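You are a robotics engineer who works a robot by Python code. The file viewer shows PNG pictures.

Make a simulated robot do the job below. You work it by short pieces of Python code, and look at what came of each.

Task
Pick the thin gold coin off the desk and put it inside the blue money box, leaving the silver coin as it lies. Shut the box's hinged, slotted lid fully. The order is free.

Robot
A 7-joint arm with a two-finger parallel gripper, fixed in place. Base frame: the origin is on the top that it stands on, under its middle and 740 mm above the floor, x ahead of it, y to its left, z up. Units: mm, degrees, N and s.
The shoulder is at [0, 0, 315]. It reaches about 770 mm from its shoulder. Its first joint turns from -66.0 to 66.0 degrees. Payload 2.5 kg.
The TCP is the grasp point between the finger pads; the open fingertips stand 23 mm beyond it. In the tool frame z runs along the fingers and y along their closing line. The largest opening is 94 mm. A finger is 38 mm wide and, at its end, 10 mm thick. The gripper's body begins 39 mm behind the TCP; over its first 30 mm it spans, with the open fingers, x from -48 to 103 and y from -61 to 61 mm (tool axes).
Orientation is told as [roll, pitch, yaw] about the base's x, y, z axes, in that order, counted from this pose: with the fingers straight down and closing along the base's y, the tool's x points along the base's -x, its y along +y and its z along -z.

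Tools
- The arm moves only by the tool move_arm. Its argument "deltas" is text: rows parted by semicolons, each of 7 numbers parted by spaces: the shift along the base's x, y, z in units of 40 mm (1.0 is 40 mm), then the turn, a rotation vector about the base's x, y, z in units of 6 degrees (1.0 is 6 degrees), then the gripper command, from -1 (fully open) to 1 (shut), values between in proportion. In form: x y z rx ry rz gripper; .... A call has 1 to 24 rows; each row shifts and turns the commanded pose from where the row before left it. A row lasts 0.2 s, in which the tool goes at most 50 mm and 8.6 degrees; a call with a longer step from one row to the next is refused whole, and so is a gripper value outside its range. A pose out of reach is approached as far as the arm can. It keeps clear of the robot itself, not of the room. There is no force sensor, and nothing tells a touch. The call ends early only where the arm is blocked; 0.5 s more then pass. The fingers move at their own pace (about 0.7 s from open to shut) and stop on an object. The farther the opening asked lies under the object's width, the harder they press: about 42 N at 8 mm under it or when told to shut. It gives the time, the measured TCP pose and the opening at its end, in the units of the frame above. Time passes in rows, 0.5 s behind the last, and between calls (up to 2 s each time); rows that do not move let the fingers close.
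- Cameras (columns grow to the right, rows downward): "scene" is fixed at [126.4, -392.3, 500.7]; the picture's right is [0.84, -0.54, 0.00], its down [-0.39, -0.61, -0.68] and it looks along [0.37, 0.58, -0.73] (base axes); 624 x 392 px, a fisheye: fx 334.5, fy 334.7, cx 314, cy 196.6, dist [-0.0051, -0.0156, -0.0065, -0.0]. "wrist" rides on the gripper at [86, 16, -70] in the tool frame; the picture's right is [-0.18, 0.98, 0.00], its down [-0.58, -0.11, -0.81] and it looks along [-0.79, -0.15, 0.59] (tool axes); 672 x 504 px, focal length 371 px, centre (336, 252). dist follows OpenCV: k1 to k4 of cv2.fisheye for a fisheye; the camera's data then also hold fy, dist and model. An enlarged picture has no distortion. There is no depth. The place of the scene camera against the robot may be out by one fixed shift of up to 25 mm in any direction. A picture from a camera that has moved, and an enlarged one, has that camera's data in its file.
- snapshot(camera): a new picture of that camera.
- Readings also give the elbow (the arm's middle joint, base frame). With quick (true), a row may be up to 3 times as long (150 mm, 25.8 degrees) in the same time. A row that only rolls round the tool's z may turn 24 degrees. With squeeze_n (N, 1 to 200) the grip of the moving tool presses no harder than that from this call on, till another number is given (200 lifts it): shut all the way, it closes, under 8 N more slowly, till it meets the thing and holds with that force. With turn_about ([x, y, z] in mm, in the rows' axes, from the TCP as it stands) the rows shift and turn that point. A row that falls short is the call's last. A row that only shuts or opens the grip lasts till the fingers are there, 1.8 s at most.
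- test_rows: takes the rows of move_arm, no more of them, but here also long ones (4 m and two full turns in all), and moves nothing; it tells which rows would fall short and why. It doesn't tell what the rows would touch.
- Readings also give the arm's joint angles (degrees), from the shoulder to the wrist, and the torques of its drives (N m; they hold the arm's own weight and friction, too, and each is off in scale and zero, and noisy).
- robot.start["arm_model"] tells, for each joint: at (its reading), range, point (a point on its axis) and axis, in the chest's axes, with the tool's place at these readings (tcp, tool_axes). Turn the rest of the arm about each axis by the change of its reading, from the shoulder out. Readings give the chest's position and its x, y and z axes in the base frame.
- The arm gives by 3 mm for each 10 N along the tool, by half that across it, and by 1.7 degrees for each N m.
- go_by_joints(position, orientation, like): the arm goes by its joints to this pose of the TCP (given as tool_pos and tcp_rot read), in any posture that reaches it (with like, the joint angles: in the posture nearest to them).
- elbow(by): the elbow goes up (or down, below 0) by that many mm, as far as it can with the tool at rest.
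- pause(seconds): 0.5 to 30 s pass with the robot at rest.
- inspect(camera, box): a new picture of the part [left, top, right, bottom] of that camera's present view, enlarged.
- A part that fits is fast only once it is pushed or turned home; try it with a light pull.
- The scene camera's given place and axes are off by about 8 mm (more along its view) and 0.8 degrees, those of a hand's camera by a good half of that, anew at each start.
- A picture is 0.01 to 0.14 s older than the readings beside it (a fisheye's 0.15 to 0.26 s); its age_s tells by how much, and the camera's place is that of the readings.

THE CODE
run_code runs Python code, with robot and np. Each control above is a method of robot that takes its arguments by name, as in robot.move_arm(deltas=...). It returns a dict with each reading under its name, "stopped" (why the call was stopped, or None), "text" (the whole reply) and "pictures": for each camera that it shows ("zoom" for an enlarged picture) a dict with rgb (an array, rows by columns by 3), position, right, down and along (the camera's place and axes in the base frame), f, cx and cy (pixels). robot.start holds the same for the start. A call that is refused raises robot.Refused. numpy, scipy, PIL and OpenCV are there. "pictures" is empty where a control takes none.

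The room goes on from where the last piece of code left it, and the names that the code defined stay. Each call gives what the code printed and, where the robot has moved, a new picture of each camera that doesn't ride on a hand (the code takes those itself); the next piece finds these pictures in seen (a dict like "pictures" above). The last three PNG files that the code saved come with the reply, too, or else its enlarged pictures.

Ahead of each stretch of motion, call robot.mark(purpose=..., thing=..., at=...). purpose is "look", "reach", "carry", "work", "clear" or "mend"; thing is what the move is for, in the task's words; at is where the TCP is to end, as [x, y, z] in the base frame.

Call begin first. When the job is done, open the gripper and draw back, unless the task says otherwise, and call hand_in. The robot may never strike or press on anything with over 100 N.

Request:
begin()

```text
The code runs in /workdir/runs/start0.
clock: 0.0
tool_pos: [319.4, -170.3, 374.7]
tcp_rot: [0.1, 0.0, 0.0]
gripper_width: 94.0
joint angles: [26.1, 7.6, -2.1, 99.6, 0.3, 72.8, -28.3]
joint torques: [0.24, -7.24, -0.1, -3.84, -0.02, -0.02, 0.03]
elbow: [60.0, -31.3, 610.9]
chest position: [1.0, 0.0, 315.8]
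chest axes: [[1.0, 0.0004, 0.0], [-0.0004, 1.0, 0.0], [0.0, 0.0, 1.0]]
at 0 s; pictures: scene
```

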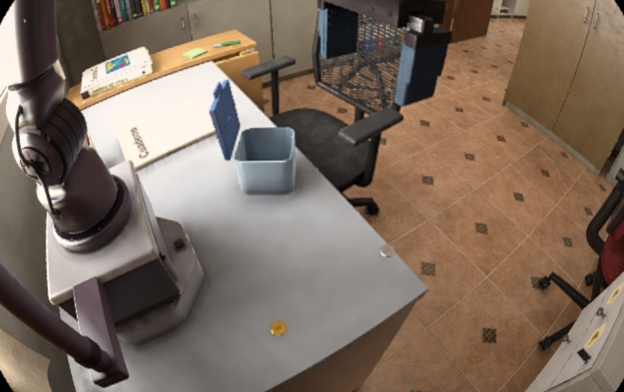

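```python
import json
print({k:(v if k!='pictures' else None) for k,v in robot.start.items()})
p=robot.start['pictures']['scene']
print({k:v for k,v in p.items() if k!='rgb'})
from PIL import Image
z1=robot.inspect(camera='scene',box=[190,65,320,210])
z2=robot.inspect(camera='scene',box=[240,300,320,360])
w=robot.snapshot(camera='wrist')
print(z1['text']);print(w['text'])
Image.fromarray(z1['pictures']['zoom']['rgb']).save('z1.png')
Image.fromarray(z2['pictures']['zoom']['rgb']).save('z2.png')
Image.fromarray(w['pictures']['wrist']['rgb']).save('w.png')
for r in (z1,z2,w):
    for k,p in r['pictures'].items(): print(k,p['rgb'].shape,{k:v for k,v in p.items() if k!='rgb'})
```

```text
{'stopped': None, 'text': 'clock: 0.0\ntool_pos: [319.4, -170.3, 374.7]\ntcp_rot: [0.1, 0.0, 0.0]\ngripper_width: 94.0\njoint angles: [26.1, 7.6, -2.1, 99.6, 0.3, 72.8, -28.3]\njoint torques: [0.24, -7.24, -0.1, -3.84, -0.02, -0.02, 0.03]\nelbow: [60.0, -31.3, 610.9]\nchest position: [1.0, 0.0, 315.8]\nchest axes: [[1.0, 0.0004, 0.0], [-0.0004, 1.0, 0.0], [0.0, 0.0, 1.0]]', 'clock': 0.0, 'tool_pos': [319.4, -170.3, 374.7], 'tcp_rot': [0.1, 0.0, 0.0], 'gripper_width': 94.0, 'joint angles': [26.1, 7.6, -2.1, 99.6, 0.3, 72.8, -28.3], 'joint torques': [0.24, -7.24, -0.1, -3.84, -0.02, -0.02, 0.03], 'elbow': [60.0, -31.3, 610.9], 'chest position': [1.0, 0.0, 315.8], 'chest axes': [[1.0, 0.0004, 0.0], [-0.0004, 1.0, 0.0], [0.0, 0.0, 1.0]], 'pictures': None, 'arm_model': {'at': [26.09, 7.63, -2.11, 99.61, 0.29, 72.77, -28.3], 'range': [[-64.0, 64.0], [-84.0, 118.0], [-147.0, 147.0], [2.0, 147.0], [-164.0, 164.0], [-115.0, 115.0], [-172.0, 172.0]], 'point': [[0.0, 0.0, -115.0], [0.0, 0.0, 0.0], [10.7, -5.3, 89.2], [59.7, -30.3, 293.7], [147.6, -77.5, 291.4], [319.2, -169.8, 231.0], [319.2, -169.8,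 167.0]], 'axis': [[0.0, 0.0, -1.0], [0.4398, 0.8981, 0.0], [0.1192, -0.0584, 0.9912], [0.4723, 0.8814, -0.0049], [0.8412, -0.4524, -0.2962], [0.4736, 0.8807, 0.0], [-0.0001, 0.0, -1.0]], 'slides': [False, False, False, False, False, False, False], 'tcp': [319.2, -169.8, 60.0], 'tool_axes': [[-1.0, -0.0005, 0.0001], [-0.0005, 1.0, 0.0], [-0.0001, 0.0, -1.0]]}}
{'position': array([ 126.4, -392.3,  500.7]), 'right': array([ 0.8417, -0.5399,  0.    ]), 'down': array([-0.3935, -0.6135, -0.6847]), 'along': array([ 0.3697,  0.5764, -0.7288]), 'f': 334.5, 'cx': 314.0, 'cy': 196.6, 'fy': 334.7, 'dist': array([-0.0051, -0.0156, -0.0065, -0.    ]), 'model': 'fisheye', 'age_s': 0.183}
3.88 times; it has an f, cx and cy of its own
taken
zoom (624, 624, 3) {'position': array([ 126.4, -392.3,  500.7]), 'right': array([ 0.8417, -0.5399,  0.    ]), 'down': array([-0.3935, -0.6135, -0.6847]), 'along': array([ 0.3697,  0.5764, -0.7288]), 'f': 1299.2, 'cx': 567.8, 'cy': 569.3, 'age_s': 0.183}
zoom (624, 624, 3) {'position': array([ 126.4, -392.3,  500.7]), 'right': array([ 0.8417, -0.5399,  0.    ]), 'down': array([-0.3935, -0.6135, -0.6847]), 'along': array([ 0.3697,  0.5764, -0.7288]), 'f': 2327.8, 'cx': 575.5, 'cy': -691.8, 'age_s': 0.183}
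wrist (504, 672, 3) {'position': array([ 234.4, -152.6,  446.5]), 'right': array([ 1.852e-01,  9.827e-01, -2.000e-04]), 'down': array([ 0.5826, -0.1096,  0.8053]), 'along': array([ 0.7913, -0.1493, -0.5929]), 'f': 371.3, 'cx': 336.0, 'cy': 252.0, 'age_s': 0.033}
at 0 s; pictures: z1.png, z2.png, w.png
```

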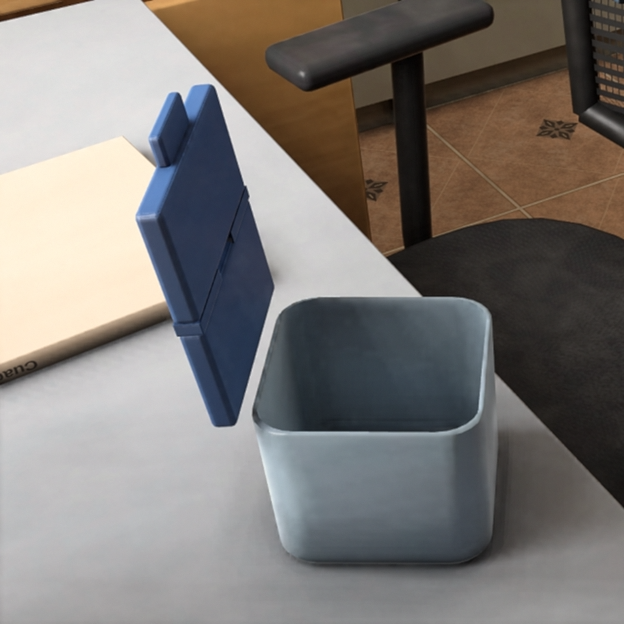

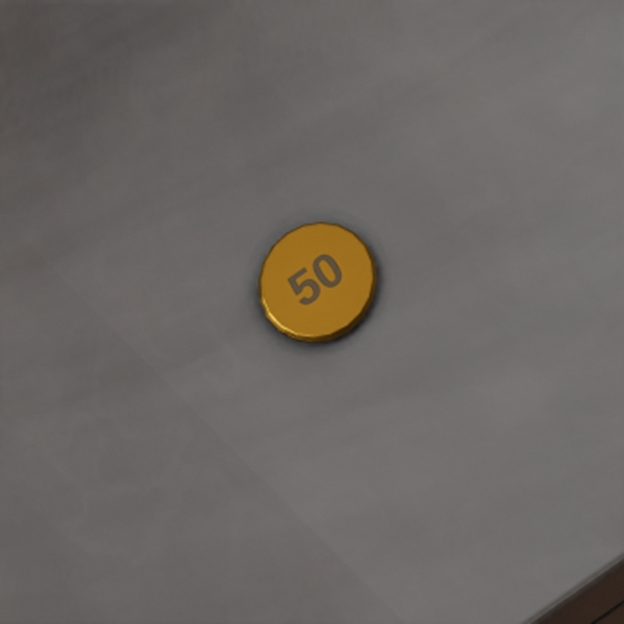

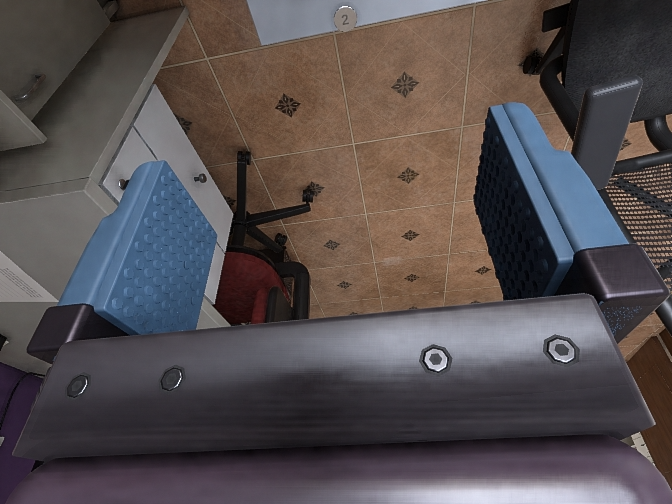

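```python
import cv2
def ray(p,u,v):
    if p.get('model')=='fisheye':
        K=np.array([[p['f'],0,p['cx']],[0,p['fy'],p['cy']],[0,0,1.]])
        x,y=cv2.fisheye.undistortPoints(np.array([[[u,v]]],float),K,np.array(p['dist'],float)).ravel()
    else:
        x=(u-p['cx'])/p['f'];y=(v-p['cy'])/p['f']
    d=np.array(p['along'])+x*np.array(p['right'])+y*np.array(p['down'])
    return d/np.linalg.norm(d)
def onz(p,u,v,z=0):
    d=ray(p,u,v);o=np.array(p['position'])
    return o+d*(z-o[2])/d[2]
def proj(p,X):
    r=np.array(X,float)-p['position']
    c=np.array([r@p['right'],r@p['down'],r@p['along']])
    if p.get('model')=='fisheye':
        K=np.array([[p['f'],0,p['cx']],[0,p['fy'],p['cy']],[0,0,1.]])
        return cv2.fisheye.distortPoints(np.array([[c[:2]/c[2]]]),K,np.array(p['dist'],float)).ravel()
    return np.array([p['cx']+p['f']*c[0]/c[2],p['cy']+p['f']*c[1]/c[2]])
def tri(obs):
    A=np.zeros((3,3));b=np.zeros(3)
    for p,u,v in obs:
        d=ray(p,u,v);M=np.eye(3)-np.outer(d,d);A+=M;b+=M@np.array(p['position'])
    X=np.linalg.solve(A,b)
    return X,[np.linalg.norm(np.cross(X-p['position'],ray(p,u,v))) for p,u,v in obs]
np.set_printoptions(precision=1,suppress=True)
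Z1=z1['pictures']['zoom'];Z2=z2['pictures']['zoom'];W0=w['pictures']['wrist'];S0=robot.start['pictures']['scene']
print('gold',onz(Z2,317,279,2.5),[onz(Z2,*q,2.5) for q in [(260,290),(374,270),(320,223),(312,337)]])
print('silver',onz(S0,386,251,2),onz(W0,345,18,2),tri([(S0,386,251),(W0,345,18)]))
print('desk corner',onz(S0,427,290),onz(W0,261,46),tri([(S0,427,290),(W0,261,46)]))
for q in [(285,553),(305,563),(470,562),(492,545)]: print('base',onz(Z1,*q))
for h in (60,70,80,90):
    print(h,[onz(Z1,*q,h) for q in [(253,415),(275,432),(455,432),(481,410),(493,320),(470,298),(305,297),(280,315)]])
z3=robot.inspect(camera='scene',box=[356,230,436,300])
Image.fromarray(z3['pictures']['zoom']['rgb']).save('z3.png')
z4=robot.inspect(camera='scene',box=[195,70,255,130])
Image.fromarray(z4['pictures']['zoom']['rgb']).save('z4.png')
z5=robot.inspect(camera='scene',box=[205,110,265,170])
Image.fromarray(z5['pictures']['zoom']['rgb']).save('z5.png')
```

```text
gold [ 181.5 -205.4    2.5] [array([ 170.3, -201. ,    2.5]), array([ 192.5, -210.3,    2.5]), array([ 187.6, -195.3,    2.5]), array([ 174.9, -215.3,    2.5])]
silver [ 416.2 -182.3    2. ] [ 407.5 -175.4    2. ] (array([ 415.9, -177.7,   -6.6]), [np.float64(4.982272443883825), np.float64(4.982272443883715)])
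desk corner [ 425.  -286.3    0. ] [ 419.4 -275.9    0. ] (array([ 430.1, -282. ,  -16. ]), [np.float64(4.018224043959827), np.float64(4.018224043959868)])
base [259.5  95.5   0. ]
base [265.4  82.9   0. ]
base [339.5  36.3   0. ]
base [355.7  40.8   0. ]
60 [array([271. , 138.7,  60. ]), array([275.2, 119.9,  60. ]), array([353.5,  69.7,  60. ]), array([373.6,  77.7,  60. ]), array([419.1, 142.7,  60. ]), array([418.7, 168.3,  60. ]), array([338.7, 220.8,  60. ]), array([319.2, 212.4,  60. ])]
70 [array([267.7, 126.6,  70. ]), array([271.8, 108.3,  70. ]), array([348.3,  59.2,  70. ]), array([368.,  67.,  70.]), array([412.4, 130.5,  70. ]), array([412. , 155.5,  70. ]), array([333.9, 206.8,  70. ]), array([314.9, 198.7,  70. ])]
80 [array([264.5, 114.6,  80. ]), array([268.4,  96.6,  80. ]), array([343.2,  48.7,  80. ]), array([362.4,  56.4,  80. ]), array([405.8, 118.4,  80. ]), array([405.4, 142.8,  80. ]), array([329. , 192.9,  80. ]), array([310.5, 184.9,  80. ])]
90 [array([261.2, 102.5,  90. ]), array([265.,  85.,  90.]), array([338. ,  38.2,  90. ]), array([356.8,  45.7,  90. ]), array([399.1, 106.3,  90. ]), array([398.8, 130.1,  90. ]), array([324.2, 179. ,  90. ]), array([306.1, 171.2,  90. ])]
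at 0 s; pictures: z3.png, z4.png, z5.png
```

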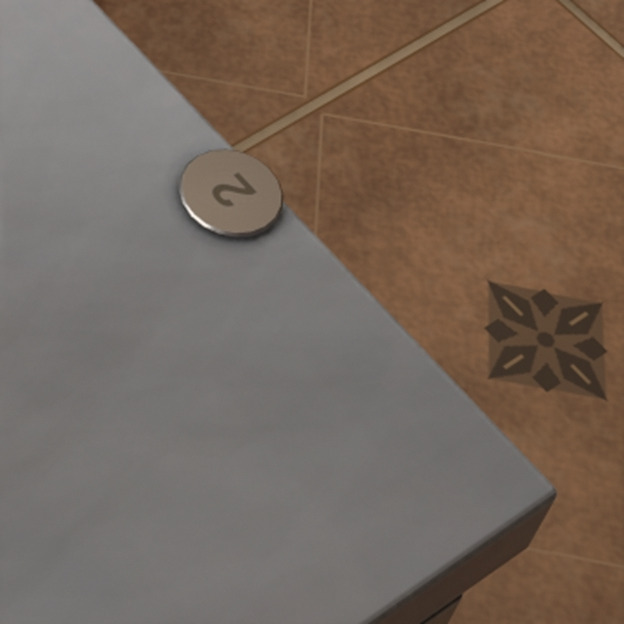

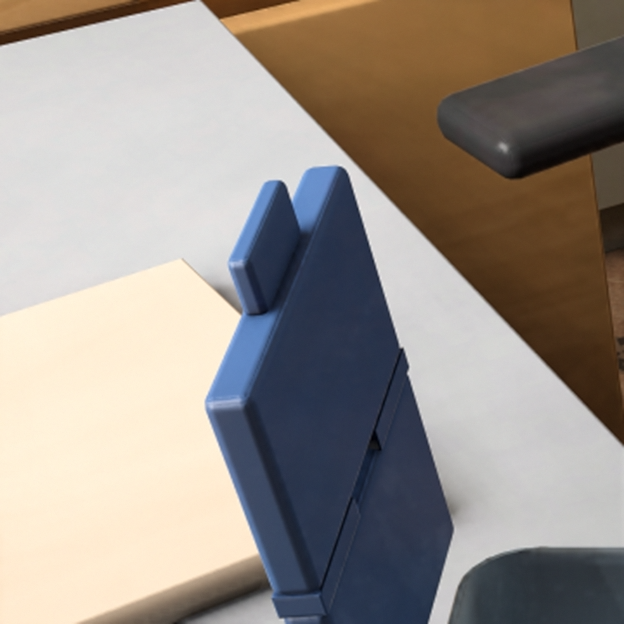

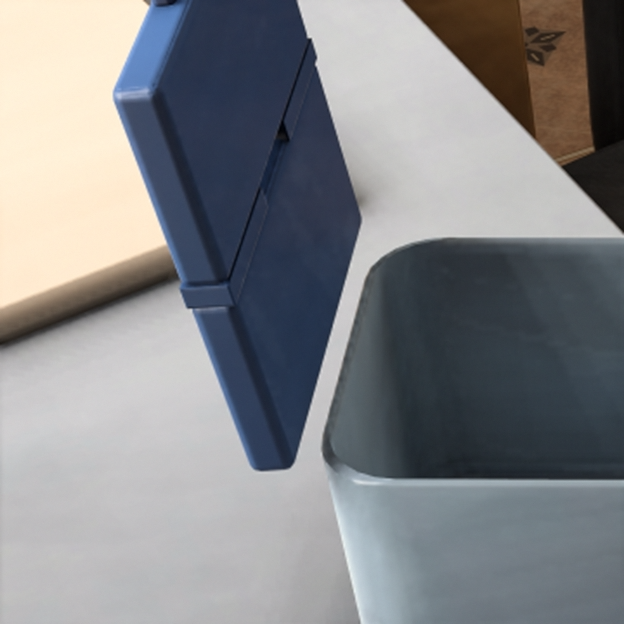

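```python
z6=robot.inspect(camera='scene',box=[305,0,465,125])
Image.fromarray(z6['pictures']['zoom']['rgb']).save('z6.png')
z7=robot.inspect(camera='scene',box=[0,150,260,392])
Image.fromarray(z7['pictures']['zoom']['rgb']).save('z7.png')
z8=robot.inspect(camera='wrist',box=[450,80,672,330])
Image.fromarray(z8['pictures']['zoom']['rgb']).save('z8.png')
for r in (z6,z7,z8):
    for k,p in r['pictures'].items(): print(k,p['rgb'].shape,{k:v for k,v in p.items() if k in('f','cx','cy')})
for q in [(204,278),(186,318),(135,345),(185,228)]: print(q,onz(S0,*q,0))
for z in (0,50,100,150,200): print(z,onz(S0,128,378,z),onz(S0,98,280,z),onz(S0,160,258,z),onz(S0,50,302,z))
```

```text
zoom (624, 624, 3) {'f': 1047.8, 'cx': 32.1, 'cy': 810.6}
zoom (624, 624, 3) {'f': 264.4, 'cx': 566.9, 'cy': 56.8}
zoom (504, 672, 3) {'f': 748.6, 'cx': -5.4, 'cy': 346.8}
(204, 278) [112.2 -57.    0. ]
(186, 318) [  53.9 -113.6    0. ]
(135, 345) [ -50.5 -119.8    0. ]
(185, 228) [118.5  70.1   0. ]
0 [ -83.9 -170.3    0. ] [-91.1  43.1   0. ] [49.5 26.9  0. ] [-222.2   45.6    0. ]
50 [ -62.9 -192.4   50. ] [-69.4  -0.4  50. ] [ 57.1 -15.   50. ] [-187.4    1.9   50. ]
100 [ -41.9 -214.6  100. ] [-47.7 -43.9 100. ] [ 64.8 -56.8 100. ] [-152.6  -41.9  100. ]
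150 [ -20.9 -236.8  150. ] [-25.9 -87.3 150. ] [ 72.5 -98.7 150. ] [-117.8  -85.6  150. ]
200 [   0.1 -259.   200. ] [  -4.2 -130.8  200. ] [  80.2 -140.6  200. ] [ -83.  -129.3  200. ]
at 0 s; pictures: z6.png, z7.png, z8.png
```

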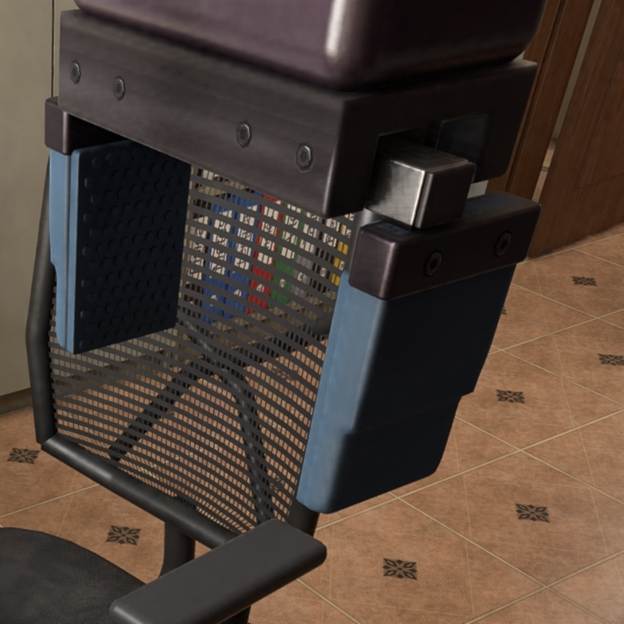

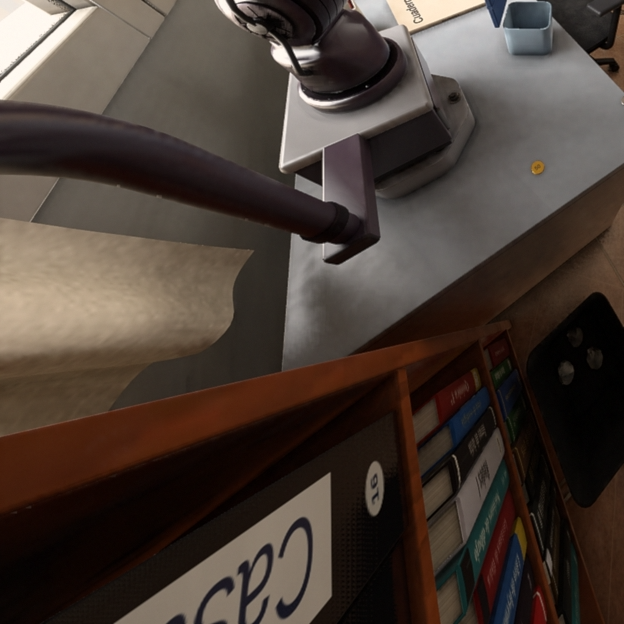

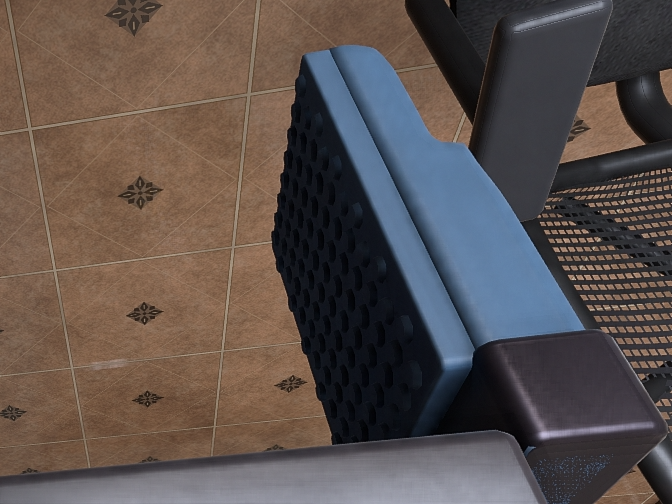

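```python
Z6=z6['pictures']['zoom'];Z8=z8['pictures']['zoom']
T=np.array([319.4,-170.3,374.7])
for d,q in [((-19,47,-23),(73,353)),((19,47,-23),(176,325)),((-19,-47,-23),(298,503)),((-19,-57,-23),(330,513)),((19,-57,-23),(436,472))]:
    print(d,proj(Z6,T+d),q)
for d,q in [((-19,47,-23),(303,54)),((19,47,-23),(272,250)),((-19,57,-23),(378,46))]:
    print(d,proj(Z8,T+d),q)
for d in [(-19,-47,-23),(19,-47,-23),(-19,-57,-23)]: print(d,proj(W0,T+d))
z9=robot.inspect(camera='wrist',box=[60,130,260,330])
Z9=z9['pictures']['zoom']
Image.fromarray(Z9['rgb']).save('z9.png')
for d in [(-19,-47,-23),(19,-47,-23),(-19,-57,-23)]: print(d,proj(Z9,T+d))
z10=robot.inspect(camera='wrist',box=[240,0,380,80])
Z10=z10['pictures']['zoom']
Image.fromarray(Z10['rgb']).save('z10.png')
```

```text
(-19, 47, -23) [ 36.  390.5] (73, 353)
(19, 47, -23) [133.8 362. ] (176, 325)
(-19, -47, -23) [231.  528.1] (298, 503)
(-19, -57, -23) [256.4 546. ] (330, 513)
(19, -57, -23) [364.  503.7] (436, 472)
(-19, 47, -23) [289.8  51.1] (303, 54)
(19, 47, -23) [262.9 241. ] (272, 250)
(-19, 57, -23) [365.8  38.8] (378, 46)
(-19, -47, -23) [174.6 155.2]
(19, -47, -23) [225.  230.3]
(-19, -57, -23) [146.1 159.8]
(-19, -47, -23) [372.7  63.3]
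(19, -47, -23) [499.7 252.7]
(-19, -57, -23) [300.9  75. ]
at 0 s; pictures: z9.png, z10.png
```

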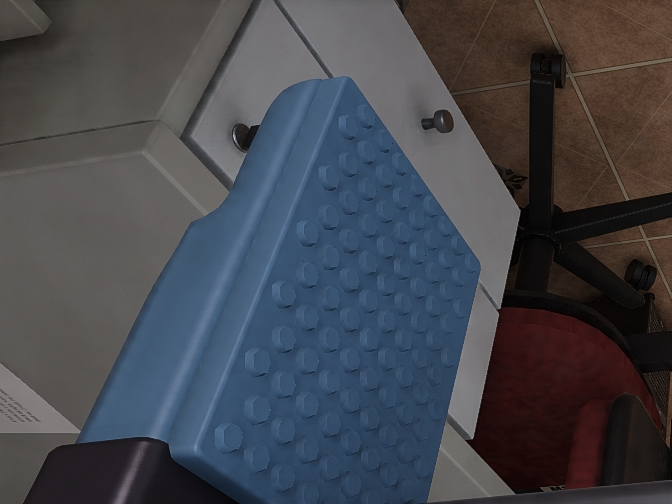

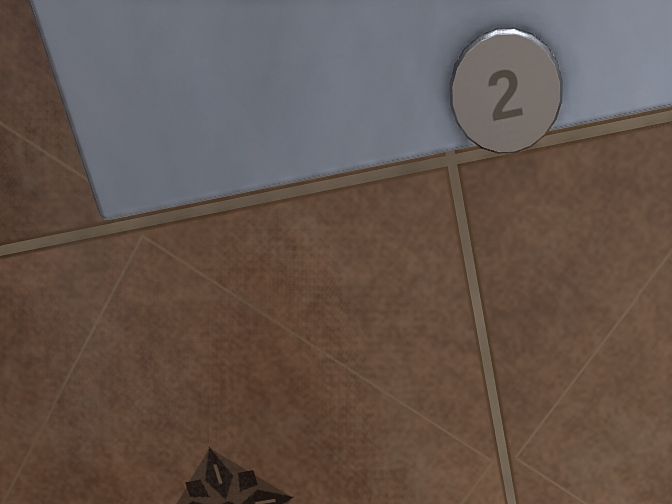

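```python
from scipy.optimize import least_squares
from scipy.spatial.transform import Rotation as Rot
Z3=z3['pictures']['zoom'];Z4=z4['pictures']['zoom'];Z5=z5['pictures']['zoom'];Z7=z7['pictures']['zoom']
def corr(p,c):
    # c: shift (camera axes, mm), rotation (camera axes, deg)
    Rm=np.array([p['right'],p['down'],p['along']]).T
    R2=Rm@Rot.from_rotvec(np.radians(c[3:6])).as_matrix()
    q=dict(p);q['position']=np.array(p['position'])+Rm@c[:3]
    q['right'],q['down'],q['along']=R2.T
    return q
def res(x):
    cs=x[:6];cw=x[6:12];g=x[12];sil=np.r_[x[13:15],2.2];cor=np.r_[x[15:17],0];hw=x[17]
    r=[]
    for d,q in [((-hw,47+g,-23),(73,353)),((hw,47+g,-23),(176,325)),((-hw,-47-g,-23),(298,503))]:
        r+=list((proj(corr(Z6,cs),T+d)-q)/3)
    for Z,d,q in [(Z8,(-hw,47+g,-23),(303,53)),(Z8,(hw,47+g,-23),(272,250)),(Z9,(-hw,-47-g,-23),(348,76)),(Z9,(hw,-47-g,-23),(481,267))]:
        r+=list((proj(corr(Z,cw),T+d)-q)/3)
    r+=list((proj(corr(Z3,cs),sil)-(232,191))/2)+list((proj(corr(Z10,cw),sil)-(506,94))/2)
    r+=list((proj(corr(Z3,cs),cor)-(556,491))/3)+list((proj(corr(Z10,cw),cor)-(104,218))/3)
    r+=list(cs[:3]/14)+list(cs[3:]/0.6)+list(cw[:3]/3)+list(cw[3:]/0.35)+[(g-0.5)/0.7,(hw-19)/0.5]
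    return np.array(r)
x0=np.r_[np.zeros(12),0.5,410,-178,420,-280,19]
f=least_squares(res,x0);np.set_printoptions(precision=2,suppress=True)
print(f.x,f.cost);print(f.fun)
cs=f.x[:6];cw=f.x[6:12]
print('scene cam',corr(S0,cs)['position'])
print('gold',onz(corr(Z2,cs),317,279,2.5))
def rows(P0,R0,wps):
    pass
print(robot.test_rows(deltas='-3.6 -0.8 -6.9 0 0 0 0; 0 0 -1.9 0 0 0 0')['text'])
```

```text
[ -10.73    0.15   22.     -0.21   -0.     -0.26    0.63   -1.75    3.15
    0.14    0.01    0.1     1.16  408.31 -173.95  417.85 -272.81   19.05] 3.540145093502131
[-0.08  0.34  0.06  0.09 -0.05 -0.32 -0.17  0.55  0.08 -0.28 -0.26 -0.29
  0.5  -0.1   0.03  0.01  0.02 -0.02 -0.01 -0.05 -0.06  0.   -0.77  0.01
  1.57 -0.35 -0.   -0.43  0.21 -0.58  1.05  0.4   0.02  0.29  0.95  0.11]
scene cam [ 125.44 -373.92  484.56]
gold [ 178.35 -195.52    2.5 ]
every row is in reach
at 0 s; pictures: scene
```

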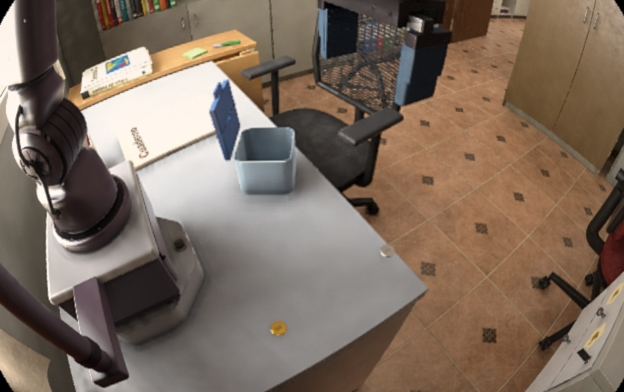

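```python
def g_of(wd): return float(np.clip(1-wd/47.,-1,1))
def Rof(rpy): return Rot.from_euler('xyz',rpy,degrees=True)
cmdP=np.array([319.4,-170.3,374.7]);cmdR=Rof([0,0,0]);cmdG=-1.
def mkrows(poses):
    P,R=cmdP.copy(),cmdR;out=[]
    for p,r,g in poses:
        d=(np.array(p)-P)/40;rv=np.degrees((r*R.inv()).as_rotvec())/6
        out.append(' '.join('%.4f'%v for v in [*d,*rv,g]));P=np.array(p,float);R=r
    return '; '.join(out)
def ease(n):
    t=np.arange(1,n+1)/n
    return 0.35*t+0.65*(0.5-0.5*np.cos(np.pi*t))
def line(P1,n,R1=None,g1=None):
    R1=cmdR if R1 is None else R1;g1=cmdG if g1 is None else g1
    rv=(R1*cmdR.inv()).as_rotvec()
    return [(cmdP+s*(np.array(P1)-cmdP),Rot.from_rotvec(rv*s)*cmdR,cmdG+(g1-cmdG)*s) for s in ease(n)]
def run(poses,**kw):
    global cmdP,cmdR,cmdG,last
    last=robot.move_arm(deltas=mkrows(poses),**kw)
    cmdP,cmdR,cmdG=np.array(poses[-1][0],float),poses[-1][1],poses[-1][2]
    print(last['text']);print('stopped',last['stopped'],'cmd',cmdP)
    return last
def save(p,name): Image.fromarray(p['rgb']).save(name)
robot.mark(purpose='reach',thing='gold coin',at=[178,-196,85])
r=run(line([178,-196,85],10,g1=g_of(46)))
W1=robot.snapshot(camera='wrist')['pictures']['wrist'];save(W1,'w.png')
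print(proj(corr(W1,cw),[178,-196,2.5]))
```

```text
clock: 2.8
tool_pos: [177.2, -196.3, 86.6]
tcp_rot: [0.1, -0.1, 0.1]
gripper_width: 46.1
joint angles: [46.2, 33.8, -1.7, 137.1, 6.6, 9.1, -54.2]
joint torques: [0.7, -6.95, 0.22, -0.32, -0.06, -0.11, -0.01]
elbow: [130.6, -135.7, 548.9]
joints allow a turn about the tool's z of: [290.0, -170.0]
chest position: [1.0, 0.0, 315.8]
chest axes: [[1.0, 0.0, 0.0], [0.0, 1.0, 0.0], [0.0, 0.0, 1.0]]
stopped None cmd [ 178. -196.   85.]
[329.56  88.58]
at 3 s; pictures: scene, w.png
```

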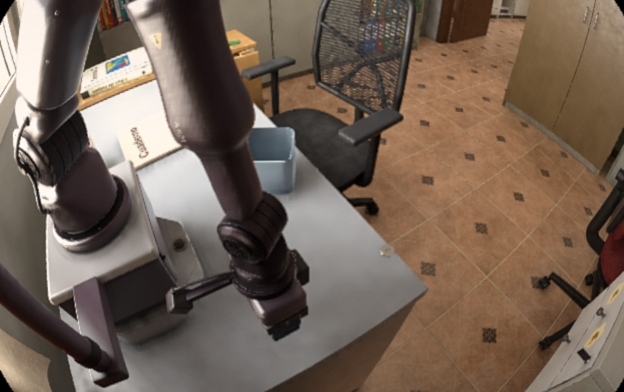

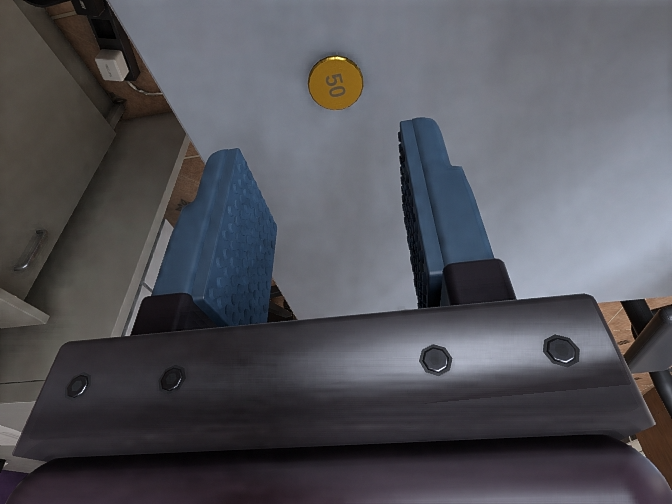

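```python
A=robot.inspect(camera='wrist',box=[280,40,392,124])['pictures']['zoom'];save(A,'a.png')
B=robot.inspect(camera='wrist',box=[190,90,470,300])['pictures']['zoom'];save(B,'b.png')
C=robot.inspect(camera='scene',box=[245,280,325,350])['pictures']['zoom'];save(C,'c.png')
T1=np.array(r['tool_pos'])
print({k:v for k,v in W1.items() if k!='rgb'})
print(onz(corr(W1,cw),335.5,83.5,2.5))
for d in [(-19,24.2,-23),(19,24.2,-23),(-19,-24.2,-23),(19,-24.2,-23)]: print(d,proj(corr(B,cw),T1+d))
for d in [(-19,-24.2,-23),(-19,-33,-23),(19,-33,-23)]: print(d,proj(corr(C,cs),T1+d))
```

```text
{'position': array([  91.3, -178. ,  157. ]), 'right': array([0.18, 0.98, 0.  ]), 'down': array([ 0.58, -0.11,  0.81]), 'along': array([ 0.79, -0.15, -0.59]), 'f': 371.3, 'cx': 336.0, 'cy': 252.0, 'age_s': 0.021}
[ 176.22 -193.07    2.5 ]
(-19, 24.2, -23) [497.5   88.09]
(19, 24.2, -23) [510.52 302.12]
(-19, -24.2, -23) [107.4  149.54]
(19, -24.2, -23) [202.78 339.8 ]
(-19, -24.2, -23) [214.63 453.94]
(-19, -33, -23) [237.95 498.17]
(19, -33, -23) [426.77 379.33]
at 3 s; pictures: a.png, b.png, c.png
```

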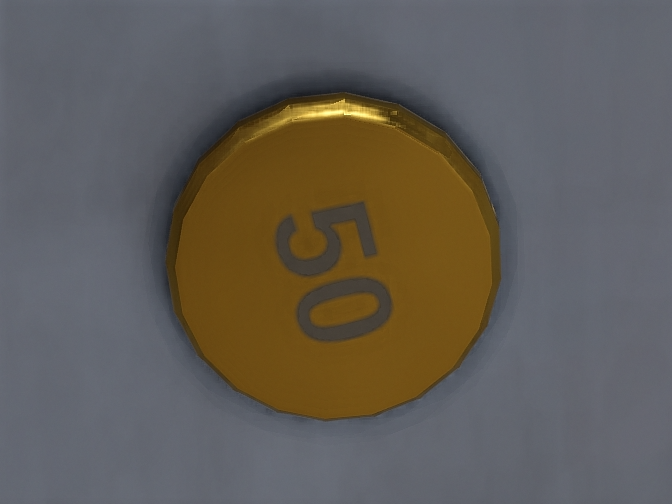

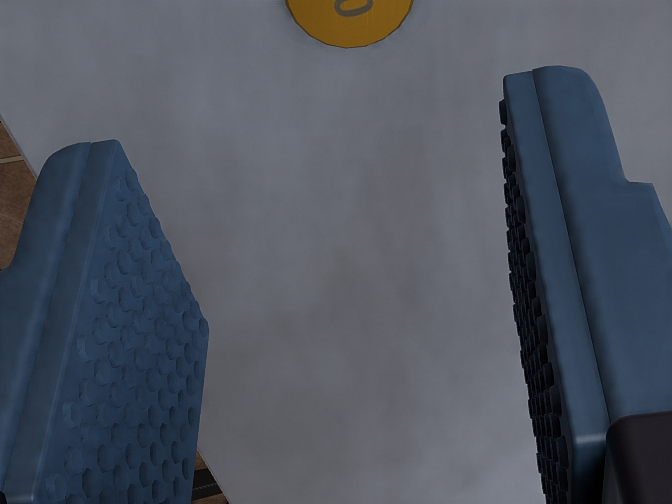

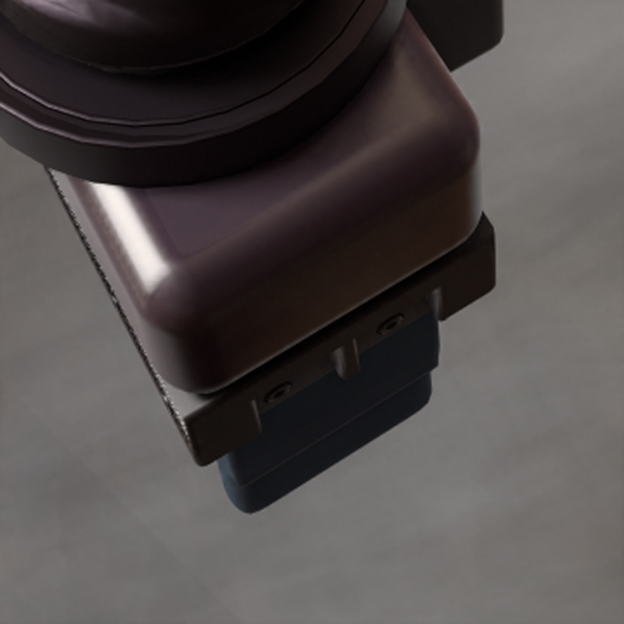

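```python
np.set_printoptions(precision=4,suppress=True)
for p in (W0,W1): print(p['position'],p['right'],p['down'],p['along'])
# nominal camera in the frame of a tool at rpy 0 (base-aligned axes)
camR=np.array([W0['right'],W0['down'],W0['along']]).T;camP=np.array(W0['position'])-T
def wcam(p,P=np.zeros(3),R=Rot.identity(),c=None):
    q=dict(p);q['position']=np.array(P)+R.apply(camP);q['right'],q['down'],q['along']=(R.as_matrix()@camR).T
    return corr(q,cw if c is None else c)
def res2(x):
    c=x[:6];g=x[6];hw=x[7];r=[]
    for Z,d,q in [(Z8,(-hw,47+g,-23),(303,53)),(Z8,(hw,47+g,-23),(272,250)),(Z9,(-hw,-47-g,-23),(348,76)),(Z9,(hw,-47-g,-23),(481,267)),
                  (B,(-hw,23+g,-23),(504,75)),(B,(-hw,-23-g,-23),(118,139)),(B,(hw,-23-g,-23),(208,322))]:
        r+=list((proj(wcam(Z,c=c),d)-q)/2)
    r+=list(c[:3]/3)+list(c[3:]/0.35)+[(g-0.5)/0.7,(hw-19)/0.5]
    return np.array(r)
f2=least_squares(res2,np.r_[cw,1,19]);np.set_printoptions(precision=2,suppress=True)
print(f2.x,f2.cost,f2.fun)
cw2=f2.x[:6]
for zz in (85.3,86.6):
    Aw=wcam(A,[177.5,-195.9,zz],c=cw2)
    pts=[onz(Aw,*q,2.5) for q in [(176,268),(495,268),(335,119),(335,416)]]
    print(zz,onz(Aw,335,268,2.5),np.linalg.norm(pts[0]-pts[1]),np.linalg.norm(pts[2]-pts[3]), onz(Aw,335,93,0),onz(Aw,335,119,2.5))
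```

```text
[ 234.4 -152.6  446.5] [ 0.1852  0.9827 -0.0002] [ 0.5826 -0.1096  0.8053] [ 0.7913 -0.1493 -0.5929]
[  91.3 -178.   157. ] [0.1815 0.9834 0.0002] [ 0.5806 -0.1073  0.8071] [ 0.7937 -0.1464 -0.5904]
[ 0.2  -1.75  3.67  0.05  0.16  0.11  0.95 18.69] 12.326571627526635 [ 0.03  0.83  0.28 -1.84  0.32 -0.84  0.33 -1.76 -0.31  0.34 -0.89 -0.34
  0.51  3.48  0.07 -0.58  1.22  0.14  0.46  0.32  0.65 -0.61]
85.3 [ 177.9  -193.61    2.5 ] 22.61076887385968 22.075110406120096 [ 167.12 -191.58    0.  ] [ 167.62 -191.68    2.5 ]
86.6 [ 178.62 -193.74    2.5 ] 22.80541276953187 22.26514310738785 [ 167.74 -191.69    0.  ] [ 168.25 -191.79    2.5 ]
at 3 s; pictures: none, as the robot has not moved
```

```python
robot.mark(purpose='reach',thing='gold coin',at=[178,-193.8,22.5])
r=run(line([178,-193.8,22.4],7,g1=g_of(38)))
W2=robot.snapshot(camera='wrist')['pictures']['wrist'];save(W2,'w.png')
print(W2['position'])
A2=robot.inspect(camera='wrist',box=[220,100,440,265])['pictures']['zoom'];save(A2,'a.png')
```

```text
clock: 4.7
tool_pos: [178.3, -194.6, 22.9]
tcp_rot: [0.1, 0.0, 0.0]
gripper_width: 38.1
joint angles: [47.6, 48.2, 0.2, 133.0, 6.4, -1.2, -53.8]
joint torques: [-0.57, -7.04, 0.15, 0.37, 0.0, -0.05, 0.06]
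elbow: [160.6, -178.8, 497.0]
joints allow a turn about the tool's z of: [310.0, -210.0]
chest position: [1.0, 0.0, 315.8]
chest axes: [[1.0, 0.0, 0.0], [0.0, 1.0, 0.0], [0.0, 0.0, 1.0]]
stopped None cmd [ 178.  -193.8   22.4]
[  93.2 -176.2   93.9]
at 5 s; pictures: scene, w.png, a.png
```

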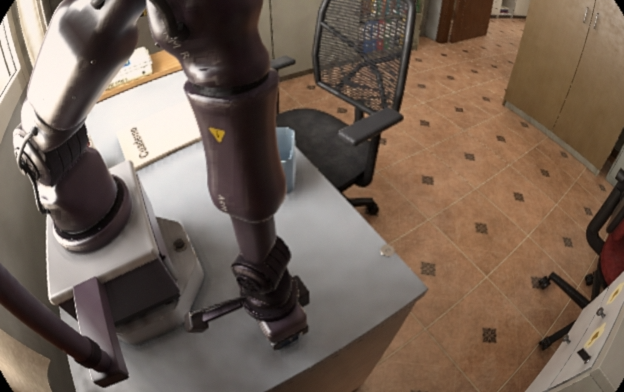

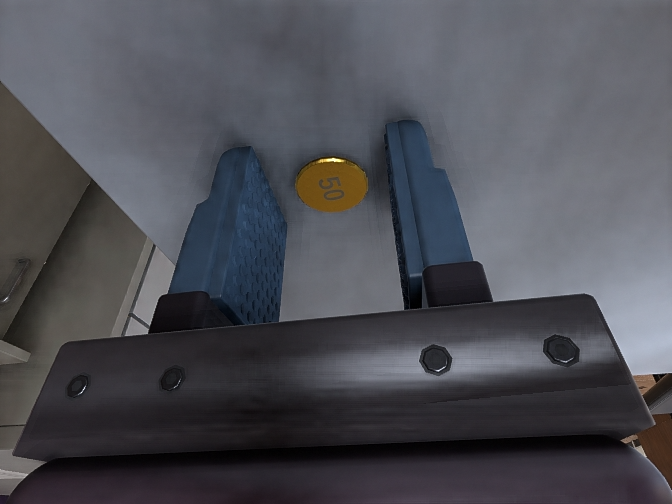

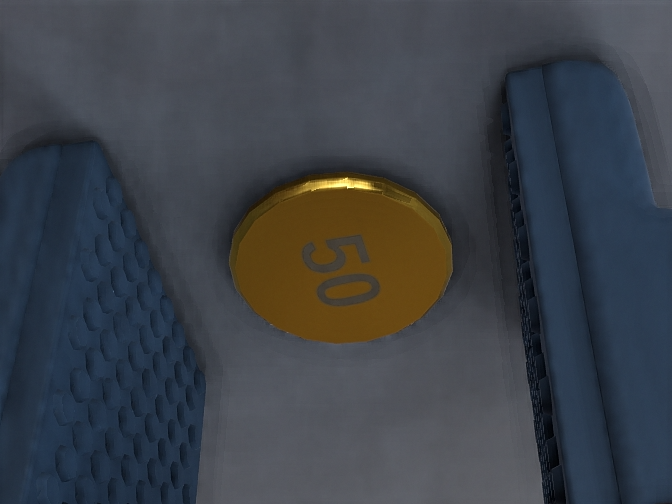

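```python
for P1,P2 in [([177.2,-196.3,86.6],[178.3,-194.6,22.9]),([178,-196,85],[178,-193.8,22.4]),(W1['position']-camP,W2['position']-camP)]:
    X,e=tri([(wcam(A,P1,c=cw2),335,272),(wcam(A2,P2,c=cw2),341,269)])
    print(X,X-P2,e)
print(tri([(corr(A,cw2),335,272),(corr(A2,cw2),341,269)]))
for d in [(-18.7,20,-23),(-18.7,-20,-23),(18.7,-20,-23)]: print(proj(wcam(A2,c=cw2),d))
D=robot.inspect(camera='scene',box=[255,305,325,365])['pictures']['zoom'];save(D,'c.png')
```

```text
[ 178.8  -194.06    2.23] [  0.5    0.54 -20.67] [np.float64(0.16568386838761645), np.float64(0.1656838683875326)]
[ 179.82 -193.66    0.29] [  1.82   0.14 -22.11] [np.float64(0.3005108567620526), np.float64(0.30051085676203837)]
[ 176.08 -192.98    4.18] [ -2.12   0.92 -17.92] [np.float64(0.31081727798416864), np.float64(0.3108172779842412)]
(array([ 177.19, -192.89,    3.35]), [np.float64(0.2081200807486419), np.float64(0.20812008074864372)])
[505.82  72.7 ]
[ 94.53 139.26]
[205.09 384.29]
at 5 s; pictures: c.png
```

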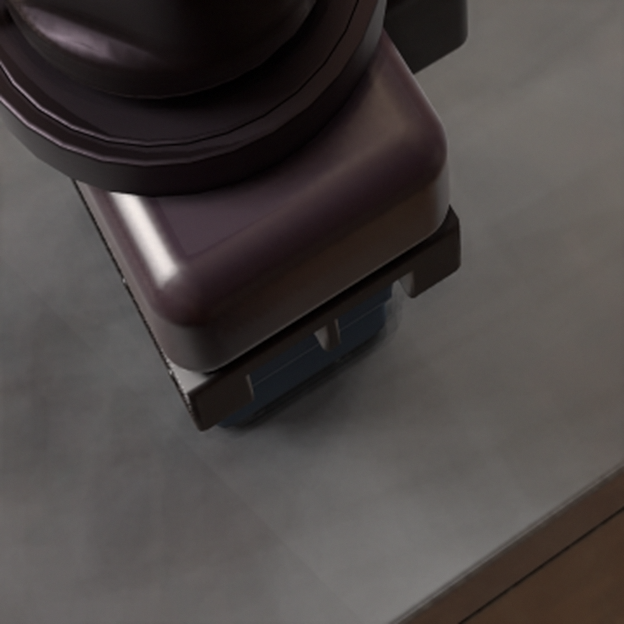

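```python
robot.mark(purpose='reach',thing='gold coin',at=[178,-193.8,22.5])
r=run([(cmdP,cmdR,1.0)]*2,squeeze_n=18)
W3=robot.snapshot(camera='wrist')['pictures']['wrist'];save(W3,'w.png')
A3=robot.inspect(camera='wrist',box=[220,100,440,265])['pictures']['zoom'];save(A3,'a.png')
```

```text
clock: 6.1
tool_pos: [178.3, -194.3, 22.9]
tcp_rot: [0.1, 0.0, -0.1]
gripper_width: 22.9
joint angles: [47.6, 48.2, 0.2, 133.1, 6.4, -1.3, -53.8]
joint torques: [0.12, -8.05, 0.0, 0.22, -0.01, -0.02, 0.02]
elbow: [164.7, -176.9, 494.6]
joints allow a turn about the tool's z of: [310.0, -210.0]
chest position: [1.0, 0.0, 315.8]
chest axes: [[1.0, 0.0, 0.0], [0.0, 1.0, 0.0], [0.0, 0.0, 1.0]]
stopped None cmd [ 178.  -193.8   22.4]
at 6 s; pictures: scene, w.png, a.png
```

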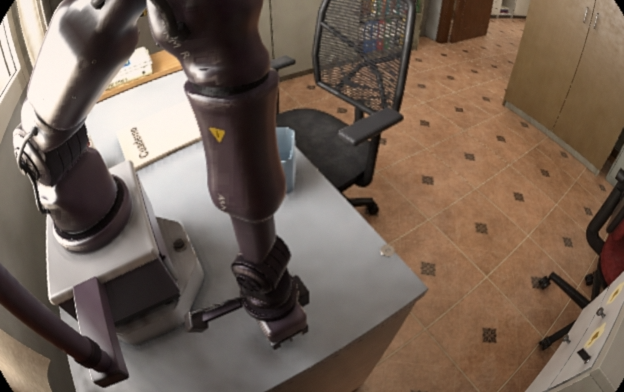

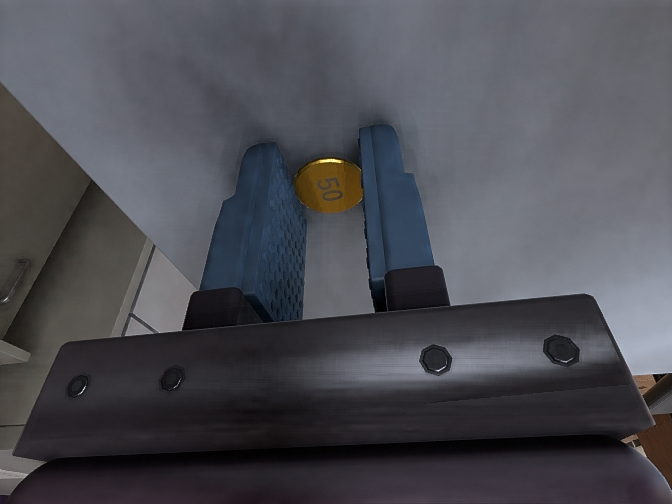

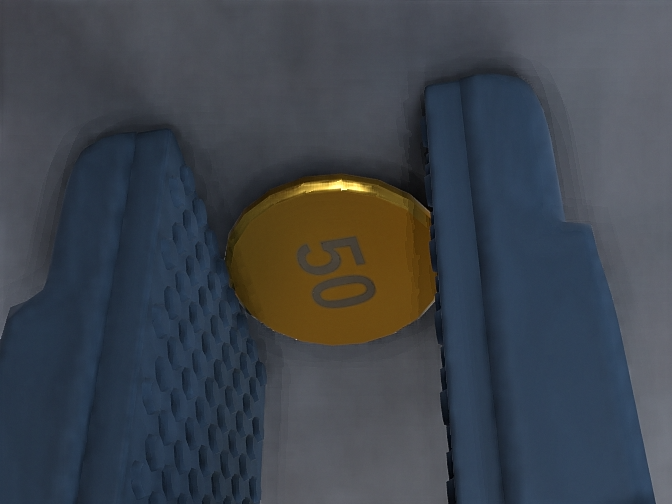

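```python
def res3(x):
    cs=x[:6];g=1.0;sil=np.r_[x[6:8],2.2];cor=np.r_[x[8:10],0];hw=18.8
    r=[]
    for d,q in [((-hw,47+g,-23),(73,353)),((hw,47+g,-23),(176,325)),((-hw,-47-g,-23),(298,503))]:
        r+=list((proj(corr(Z6,cs),np.array([319.5,-169.8,375])+d)-q)/3)
    r+=list((proj(corr(Z3,cs),sil)-(232,191))/2)+list((proj(corr(Z10,cw2),sil)-(506,94))/6)
    r+=list((proj(corr(Z3,cs),cor)-(556,491))/3)+list((proj(corr(Z10,cw2),cor)-(104,218))/6)
    r+=list((proj(corr(Z2,cs),[178.3,-193.7,2.4])-(317,279))/3)
    r+=list(cs[:3]/14)+list(cs[3:]/0.6)
    return np.array(r)
f3=least_squares(res3,np.r_[cs,408,-174,418,-273]);print(f3.x,f3.cost,f3.fun)
cs=f3.x[:6]
Z1c=corr(Z1,cs);Z4c=corr(Z4,cs);Z5c=corr(Z5,cs)
for q in [(285,553),(305,563),(470,562),(492,545)]: print('base',onz(Z1c,*q))
for h in (70,80,85,90):
    print(h,[onz(Z1c,*q,h)[:2] for q in [(253,415),(275,432),(455,432),(481,410),(493,320),(470,298),(305,297),(280,315)]])
# lid: underside corners: near-bottom, far-bottom, far-top, near-top
def lidpts(x):
    cx,cy,cz,yaw,th,L,Wd,t=x
    n=np.array([np.cos(np.radians(yaw)),np.sin(np.radians(yaw)),0]);a=np.array([-n[1],n[0],0]);up=np.array([0,0,1.])
    u=np.cos(np.radians(th))*n+np.sin(np.radians(th))*up;v=-np.sin(np.radians(th))*n+np.cos(np.radians(th))*up
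    H=np.array([cx,cy,cz])
    return [H-a*Wd/2,H+a*Wd/2,H+a*Wd/2+u*L,H-a*Wd/2+u*L,H-a*Wd/2+u*L+v*t,H+a*Wd/2+u*L+v*t,H-a*Wd/2+v*t]
for cz in (80,88,95):
    def res4(x):
        P=lidpts(np.r_[x[:2],cz,x[2:]])
        obs=[(Z5c,(295,469)),(Z5c,(362,220)),(Z4c,(346,167)),(Z4c,(250,402)),(Z4c,(204,402)),(Z4c,(306,166)),(Z5c,(251,470))]
        return np.concatenate([proj(Z,p)-q for p,(Z,q) in zip(P,obs)])
    f4=least_squares(res4,[280,150,-33,100,110,105,10]);print(cz,f4.x,f4.cost,f4.fun)
```

```text
[ -11.74   -0.15   22.26   -0.12    0.11   -0.11  408.99 -173.07  418.31
 -272.07] 2.8353656015921636 [ 0.1   0.64 -0.31  0.47  0.21 -0.49  0.21 -0.04  0.23 -0.48  0.29 -0.27
 -0.11 -0.67 -0.61 -0.05 -0.84 -0.01  1.59 -0.2   0.19 -0.18]
base [253.82  96.18   0.  ]
base [259.51  84.12   0.  ]
base [331.17  39.25   0.  ]
base [346.85  43.68   0.  ]
70 [array([260.89, 123.41]), array([264.79, 105.88]), array([338.32,  59.04]), array([357.22,  66.56]), array([399.78, 127.36]), array([399.35, 151.26]), array([324.22, 200.14]), array([306.02, 192.3 ])]
80 [array([257.61, 111.44]), array([261.41,  94.33]), array([333.17,  48.62]), array([351.61,  55.96]), array([393.15, 115.29]), array([392.73, 138.62]), array([319.41, 186.32]), array([301.65, 178.66])]
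85 [array([255.96, 105.45]), array([259.72,  88.55]), array([330.59,  43.41]), array([348.81,  50.66]), array([389.83, 109.25]), array([389.42, 132.29]), array([317.01, 179.4 ]), array([299.46, 171.84])]
90 [array([254.32,  99.46]), array([258.04,  82.78]), array([328.02,  38.2 ]), array([346.  ,  45.36]), array([386.52, 103.22]), array([386.11, 125.97]), array([314.6 , 172.49]), array([297.28, 165.02])]
80 [278.63 155.89 -33.13  95.03 113.95 113.53  11.06] 11.717248807619683 [-2.   -0.44  0.38 -0.46  0.49 -1.85  0.69 -2.02 -0.22  1.37 -0.59  2.41
  1.22  1.05]
88 [275.59 145.43 -33.13  95.03 111.7  111.29  10.84] 11.717248807619674 [-2.   -0.44  0.38 -0.46  0.49 -1.85  0.69 -2.02 -0.22  1.37 -0.59  2.41
  1.22  1.05]
95 [272.92 136.28 -33.13  95.03 109.72 109.32  10.65] 11.71724880761937 [-2.   -0.44  0.38 -0.46  0.49 -1.85  0.69 -2.02 -0.22  1.37 -0.59  2.41
  1.22  1.05]
at 6 s; pictures: none, as the robot has not moved
```

```python
robot.mark(purpose='carry',thing='gold coin',at=[180,-190,55])
r=run(line([180,-190,55],5))
W4=robot.snapshot(camera='wrist')['pictures']['wrist'];save(W4,'w.png')
A4=robot.inspect(camera='wrist',box=[220,100,440,265])['pictures']['zoom'];save(A4,'a.png')
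```

```text
clock: 7.6
tool_pos: [179.3, -188.9, 55.3]
tcp_rot: [0.1, 0.0, -0.1]
gripper_width: 22.9
joint angles: [45.9, 40.8, -0.6, 136.0, 6.6, 3.3, -53.0]
joint torques: [0.38, -8.12, 0.01, 0.14, -0.04, -0.13, 0.01]
elbow: [149.8, -155.8, 523.7]
joints allow a turn about the tool's z of: [290.0, -200.0]
chest position: [1.0, 0.0, 315.8]
chest axes: [[1.0, 0.0, 0.0], [0.0, 1.0, 0.0], [0.0, 0.0, 1.0]]
stopped None cmd [ 180. -190.   55.]
at 8 s; pictures: scene, w.png, a.png
```

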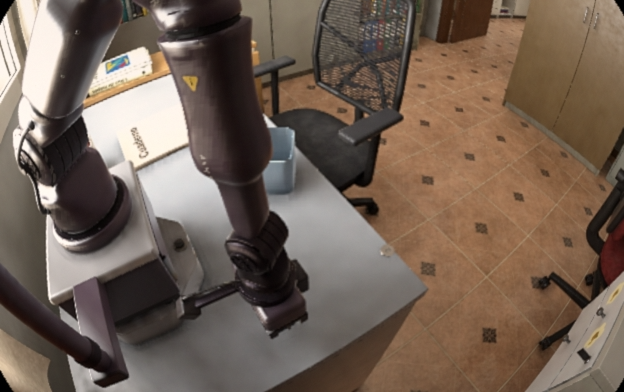

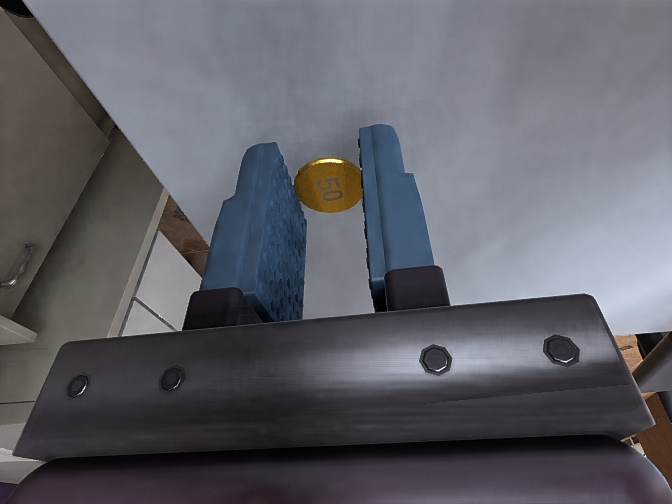

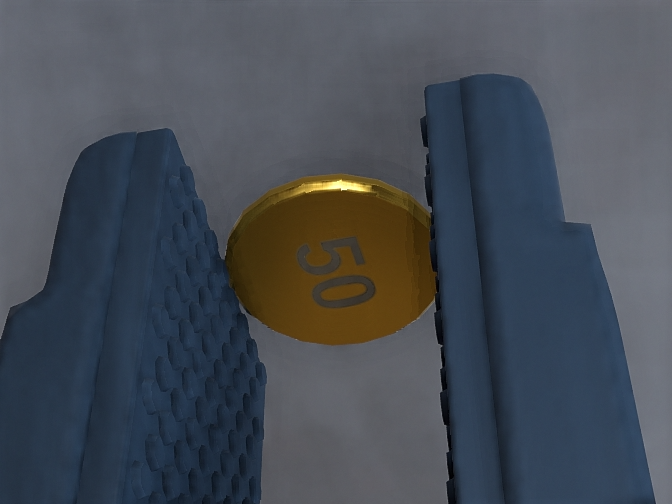

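```python
def bez(ctrl,n,R1=None,g1=None):
    R1=cmdR if R1 is None else R1;g1=cmdG if g1 is None else g1
    rv=(R1*cmdR.inv()).as_rotvec();out=[]
    for s in ease(n):
        c=np.array([cmdP]+list(ctrl),float)
        while len(c)>1: c=c[:-1]*(1-s)+c[1:]*s
        out.append((c[0],Rot.from_rotvec(rv*s)*cmdR,cmdG+(g1-cmdG)*s))
    return out
ps=bez([[225,-140,135],[290,20,160],[333,104,145]],14,R1=Rof([0,0,57]))
t=robot.test_rows(deltas=mkrows(ps))['text'];print(t)
assert 'every row is in reach' in t
robot.mark(purpose='carry',thing='gold coin',at=[333,104,145])
r=run(ps)
W5=robot.snapshot(camera='wrist')['pictures']['wrist'];save(W5,'w.png')
E=robot.inspect(camera='scene',box=[180,40,350,210])['pictures']['zoom'];save(E,'c.png')
P5=np.array(r['tool_pos']);print(W5['position'])
```

```text
every row is in reach
clock: 10.7
tool_pos: [330.9, 104.6, 145.5]
tcp_rot: [0.1, 0.1, 56.8]
gripper_width: 22.9
joint angles: [-12.4, 30.2, 6.1, 119.6, -6.0, 30.6, -34.0]
joint torques: [0.28, -8.44, 0.26, -1.84, -0.03, -0.1, 0.05]
elbow: [168.4, 38.7, 559.1]
joints allow a turn about the tool's z of: [250.0, -190.0]
chest position: [1.0, 0.0, 315.8]
chest axes: [[1.0, 0.0, 0.0], [0.0, 1.0, 0.0], [0.0, 0.0, 1.0]]
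stopped None cmd [333. 104. 145.]
[272.1  44.1 216.2]
at 11 s; pictures: scene, w.png, c.png
```

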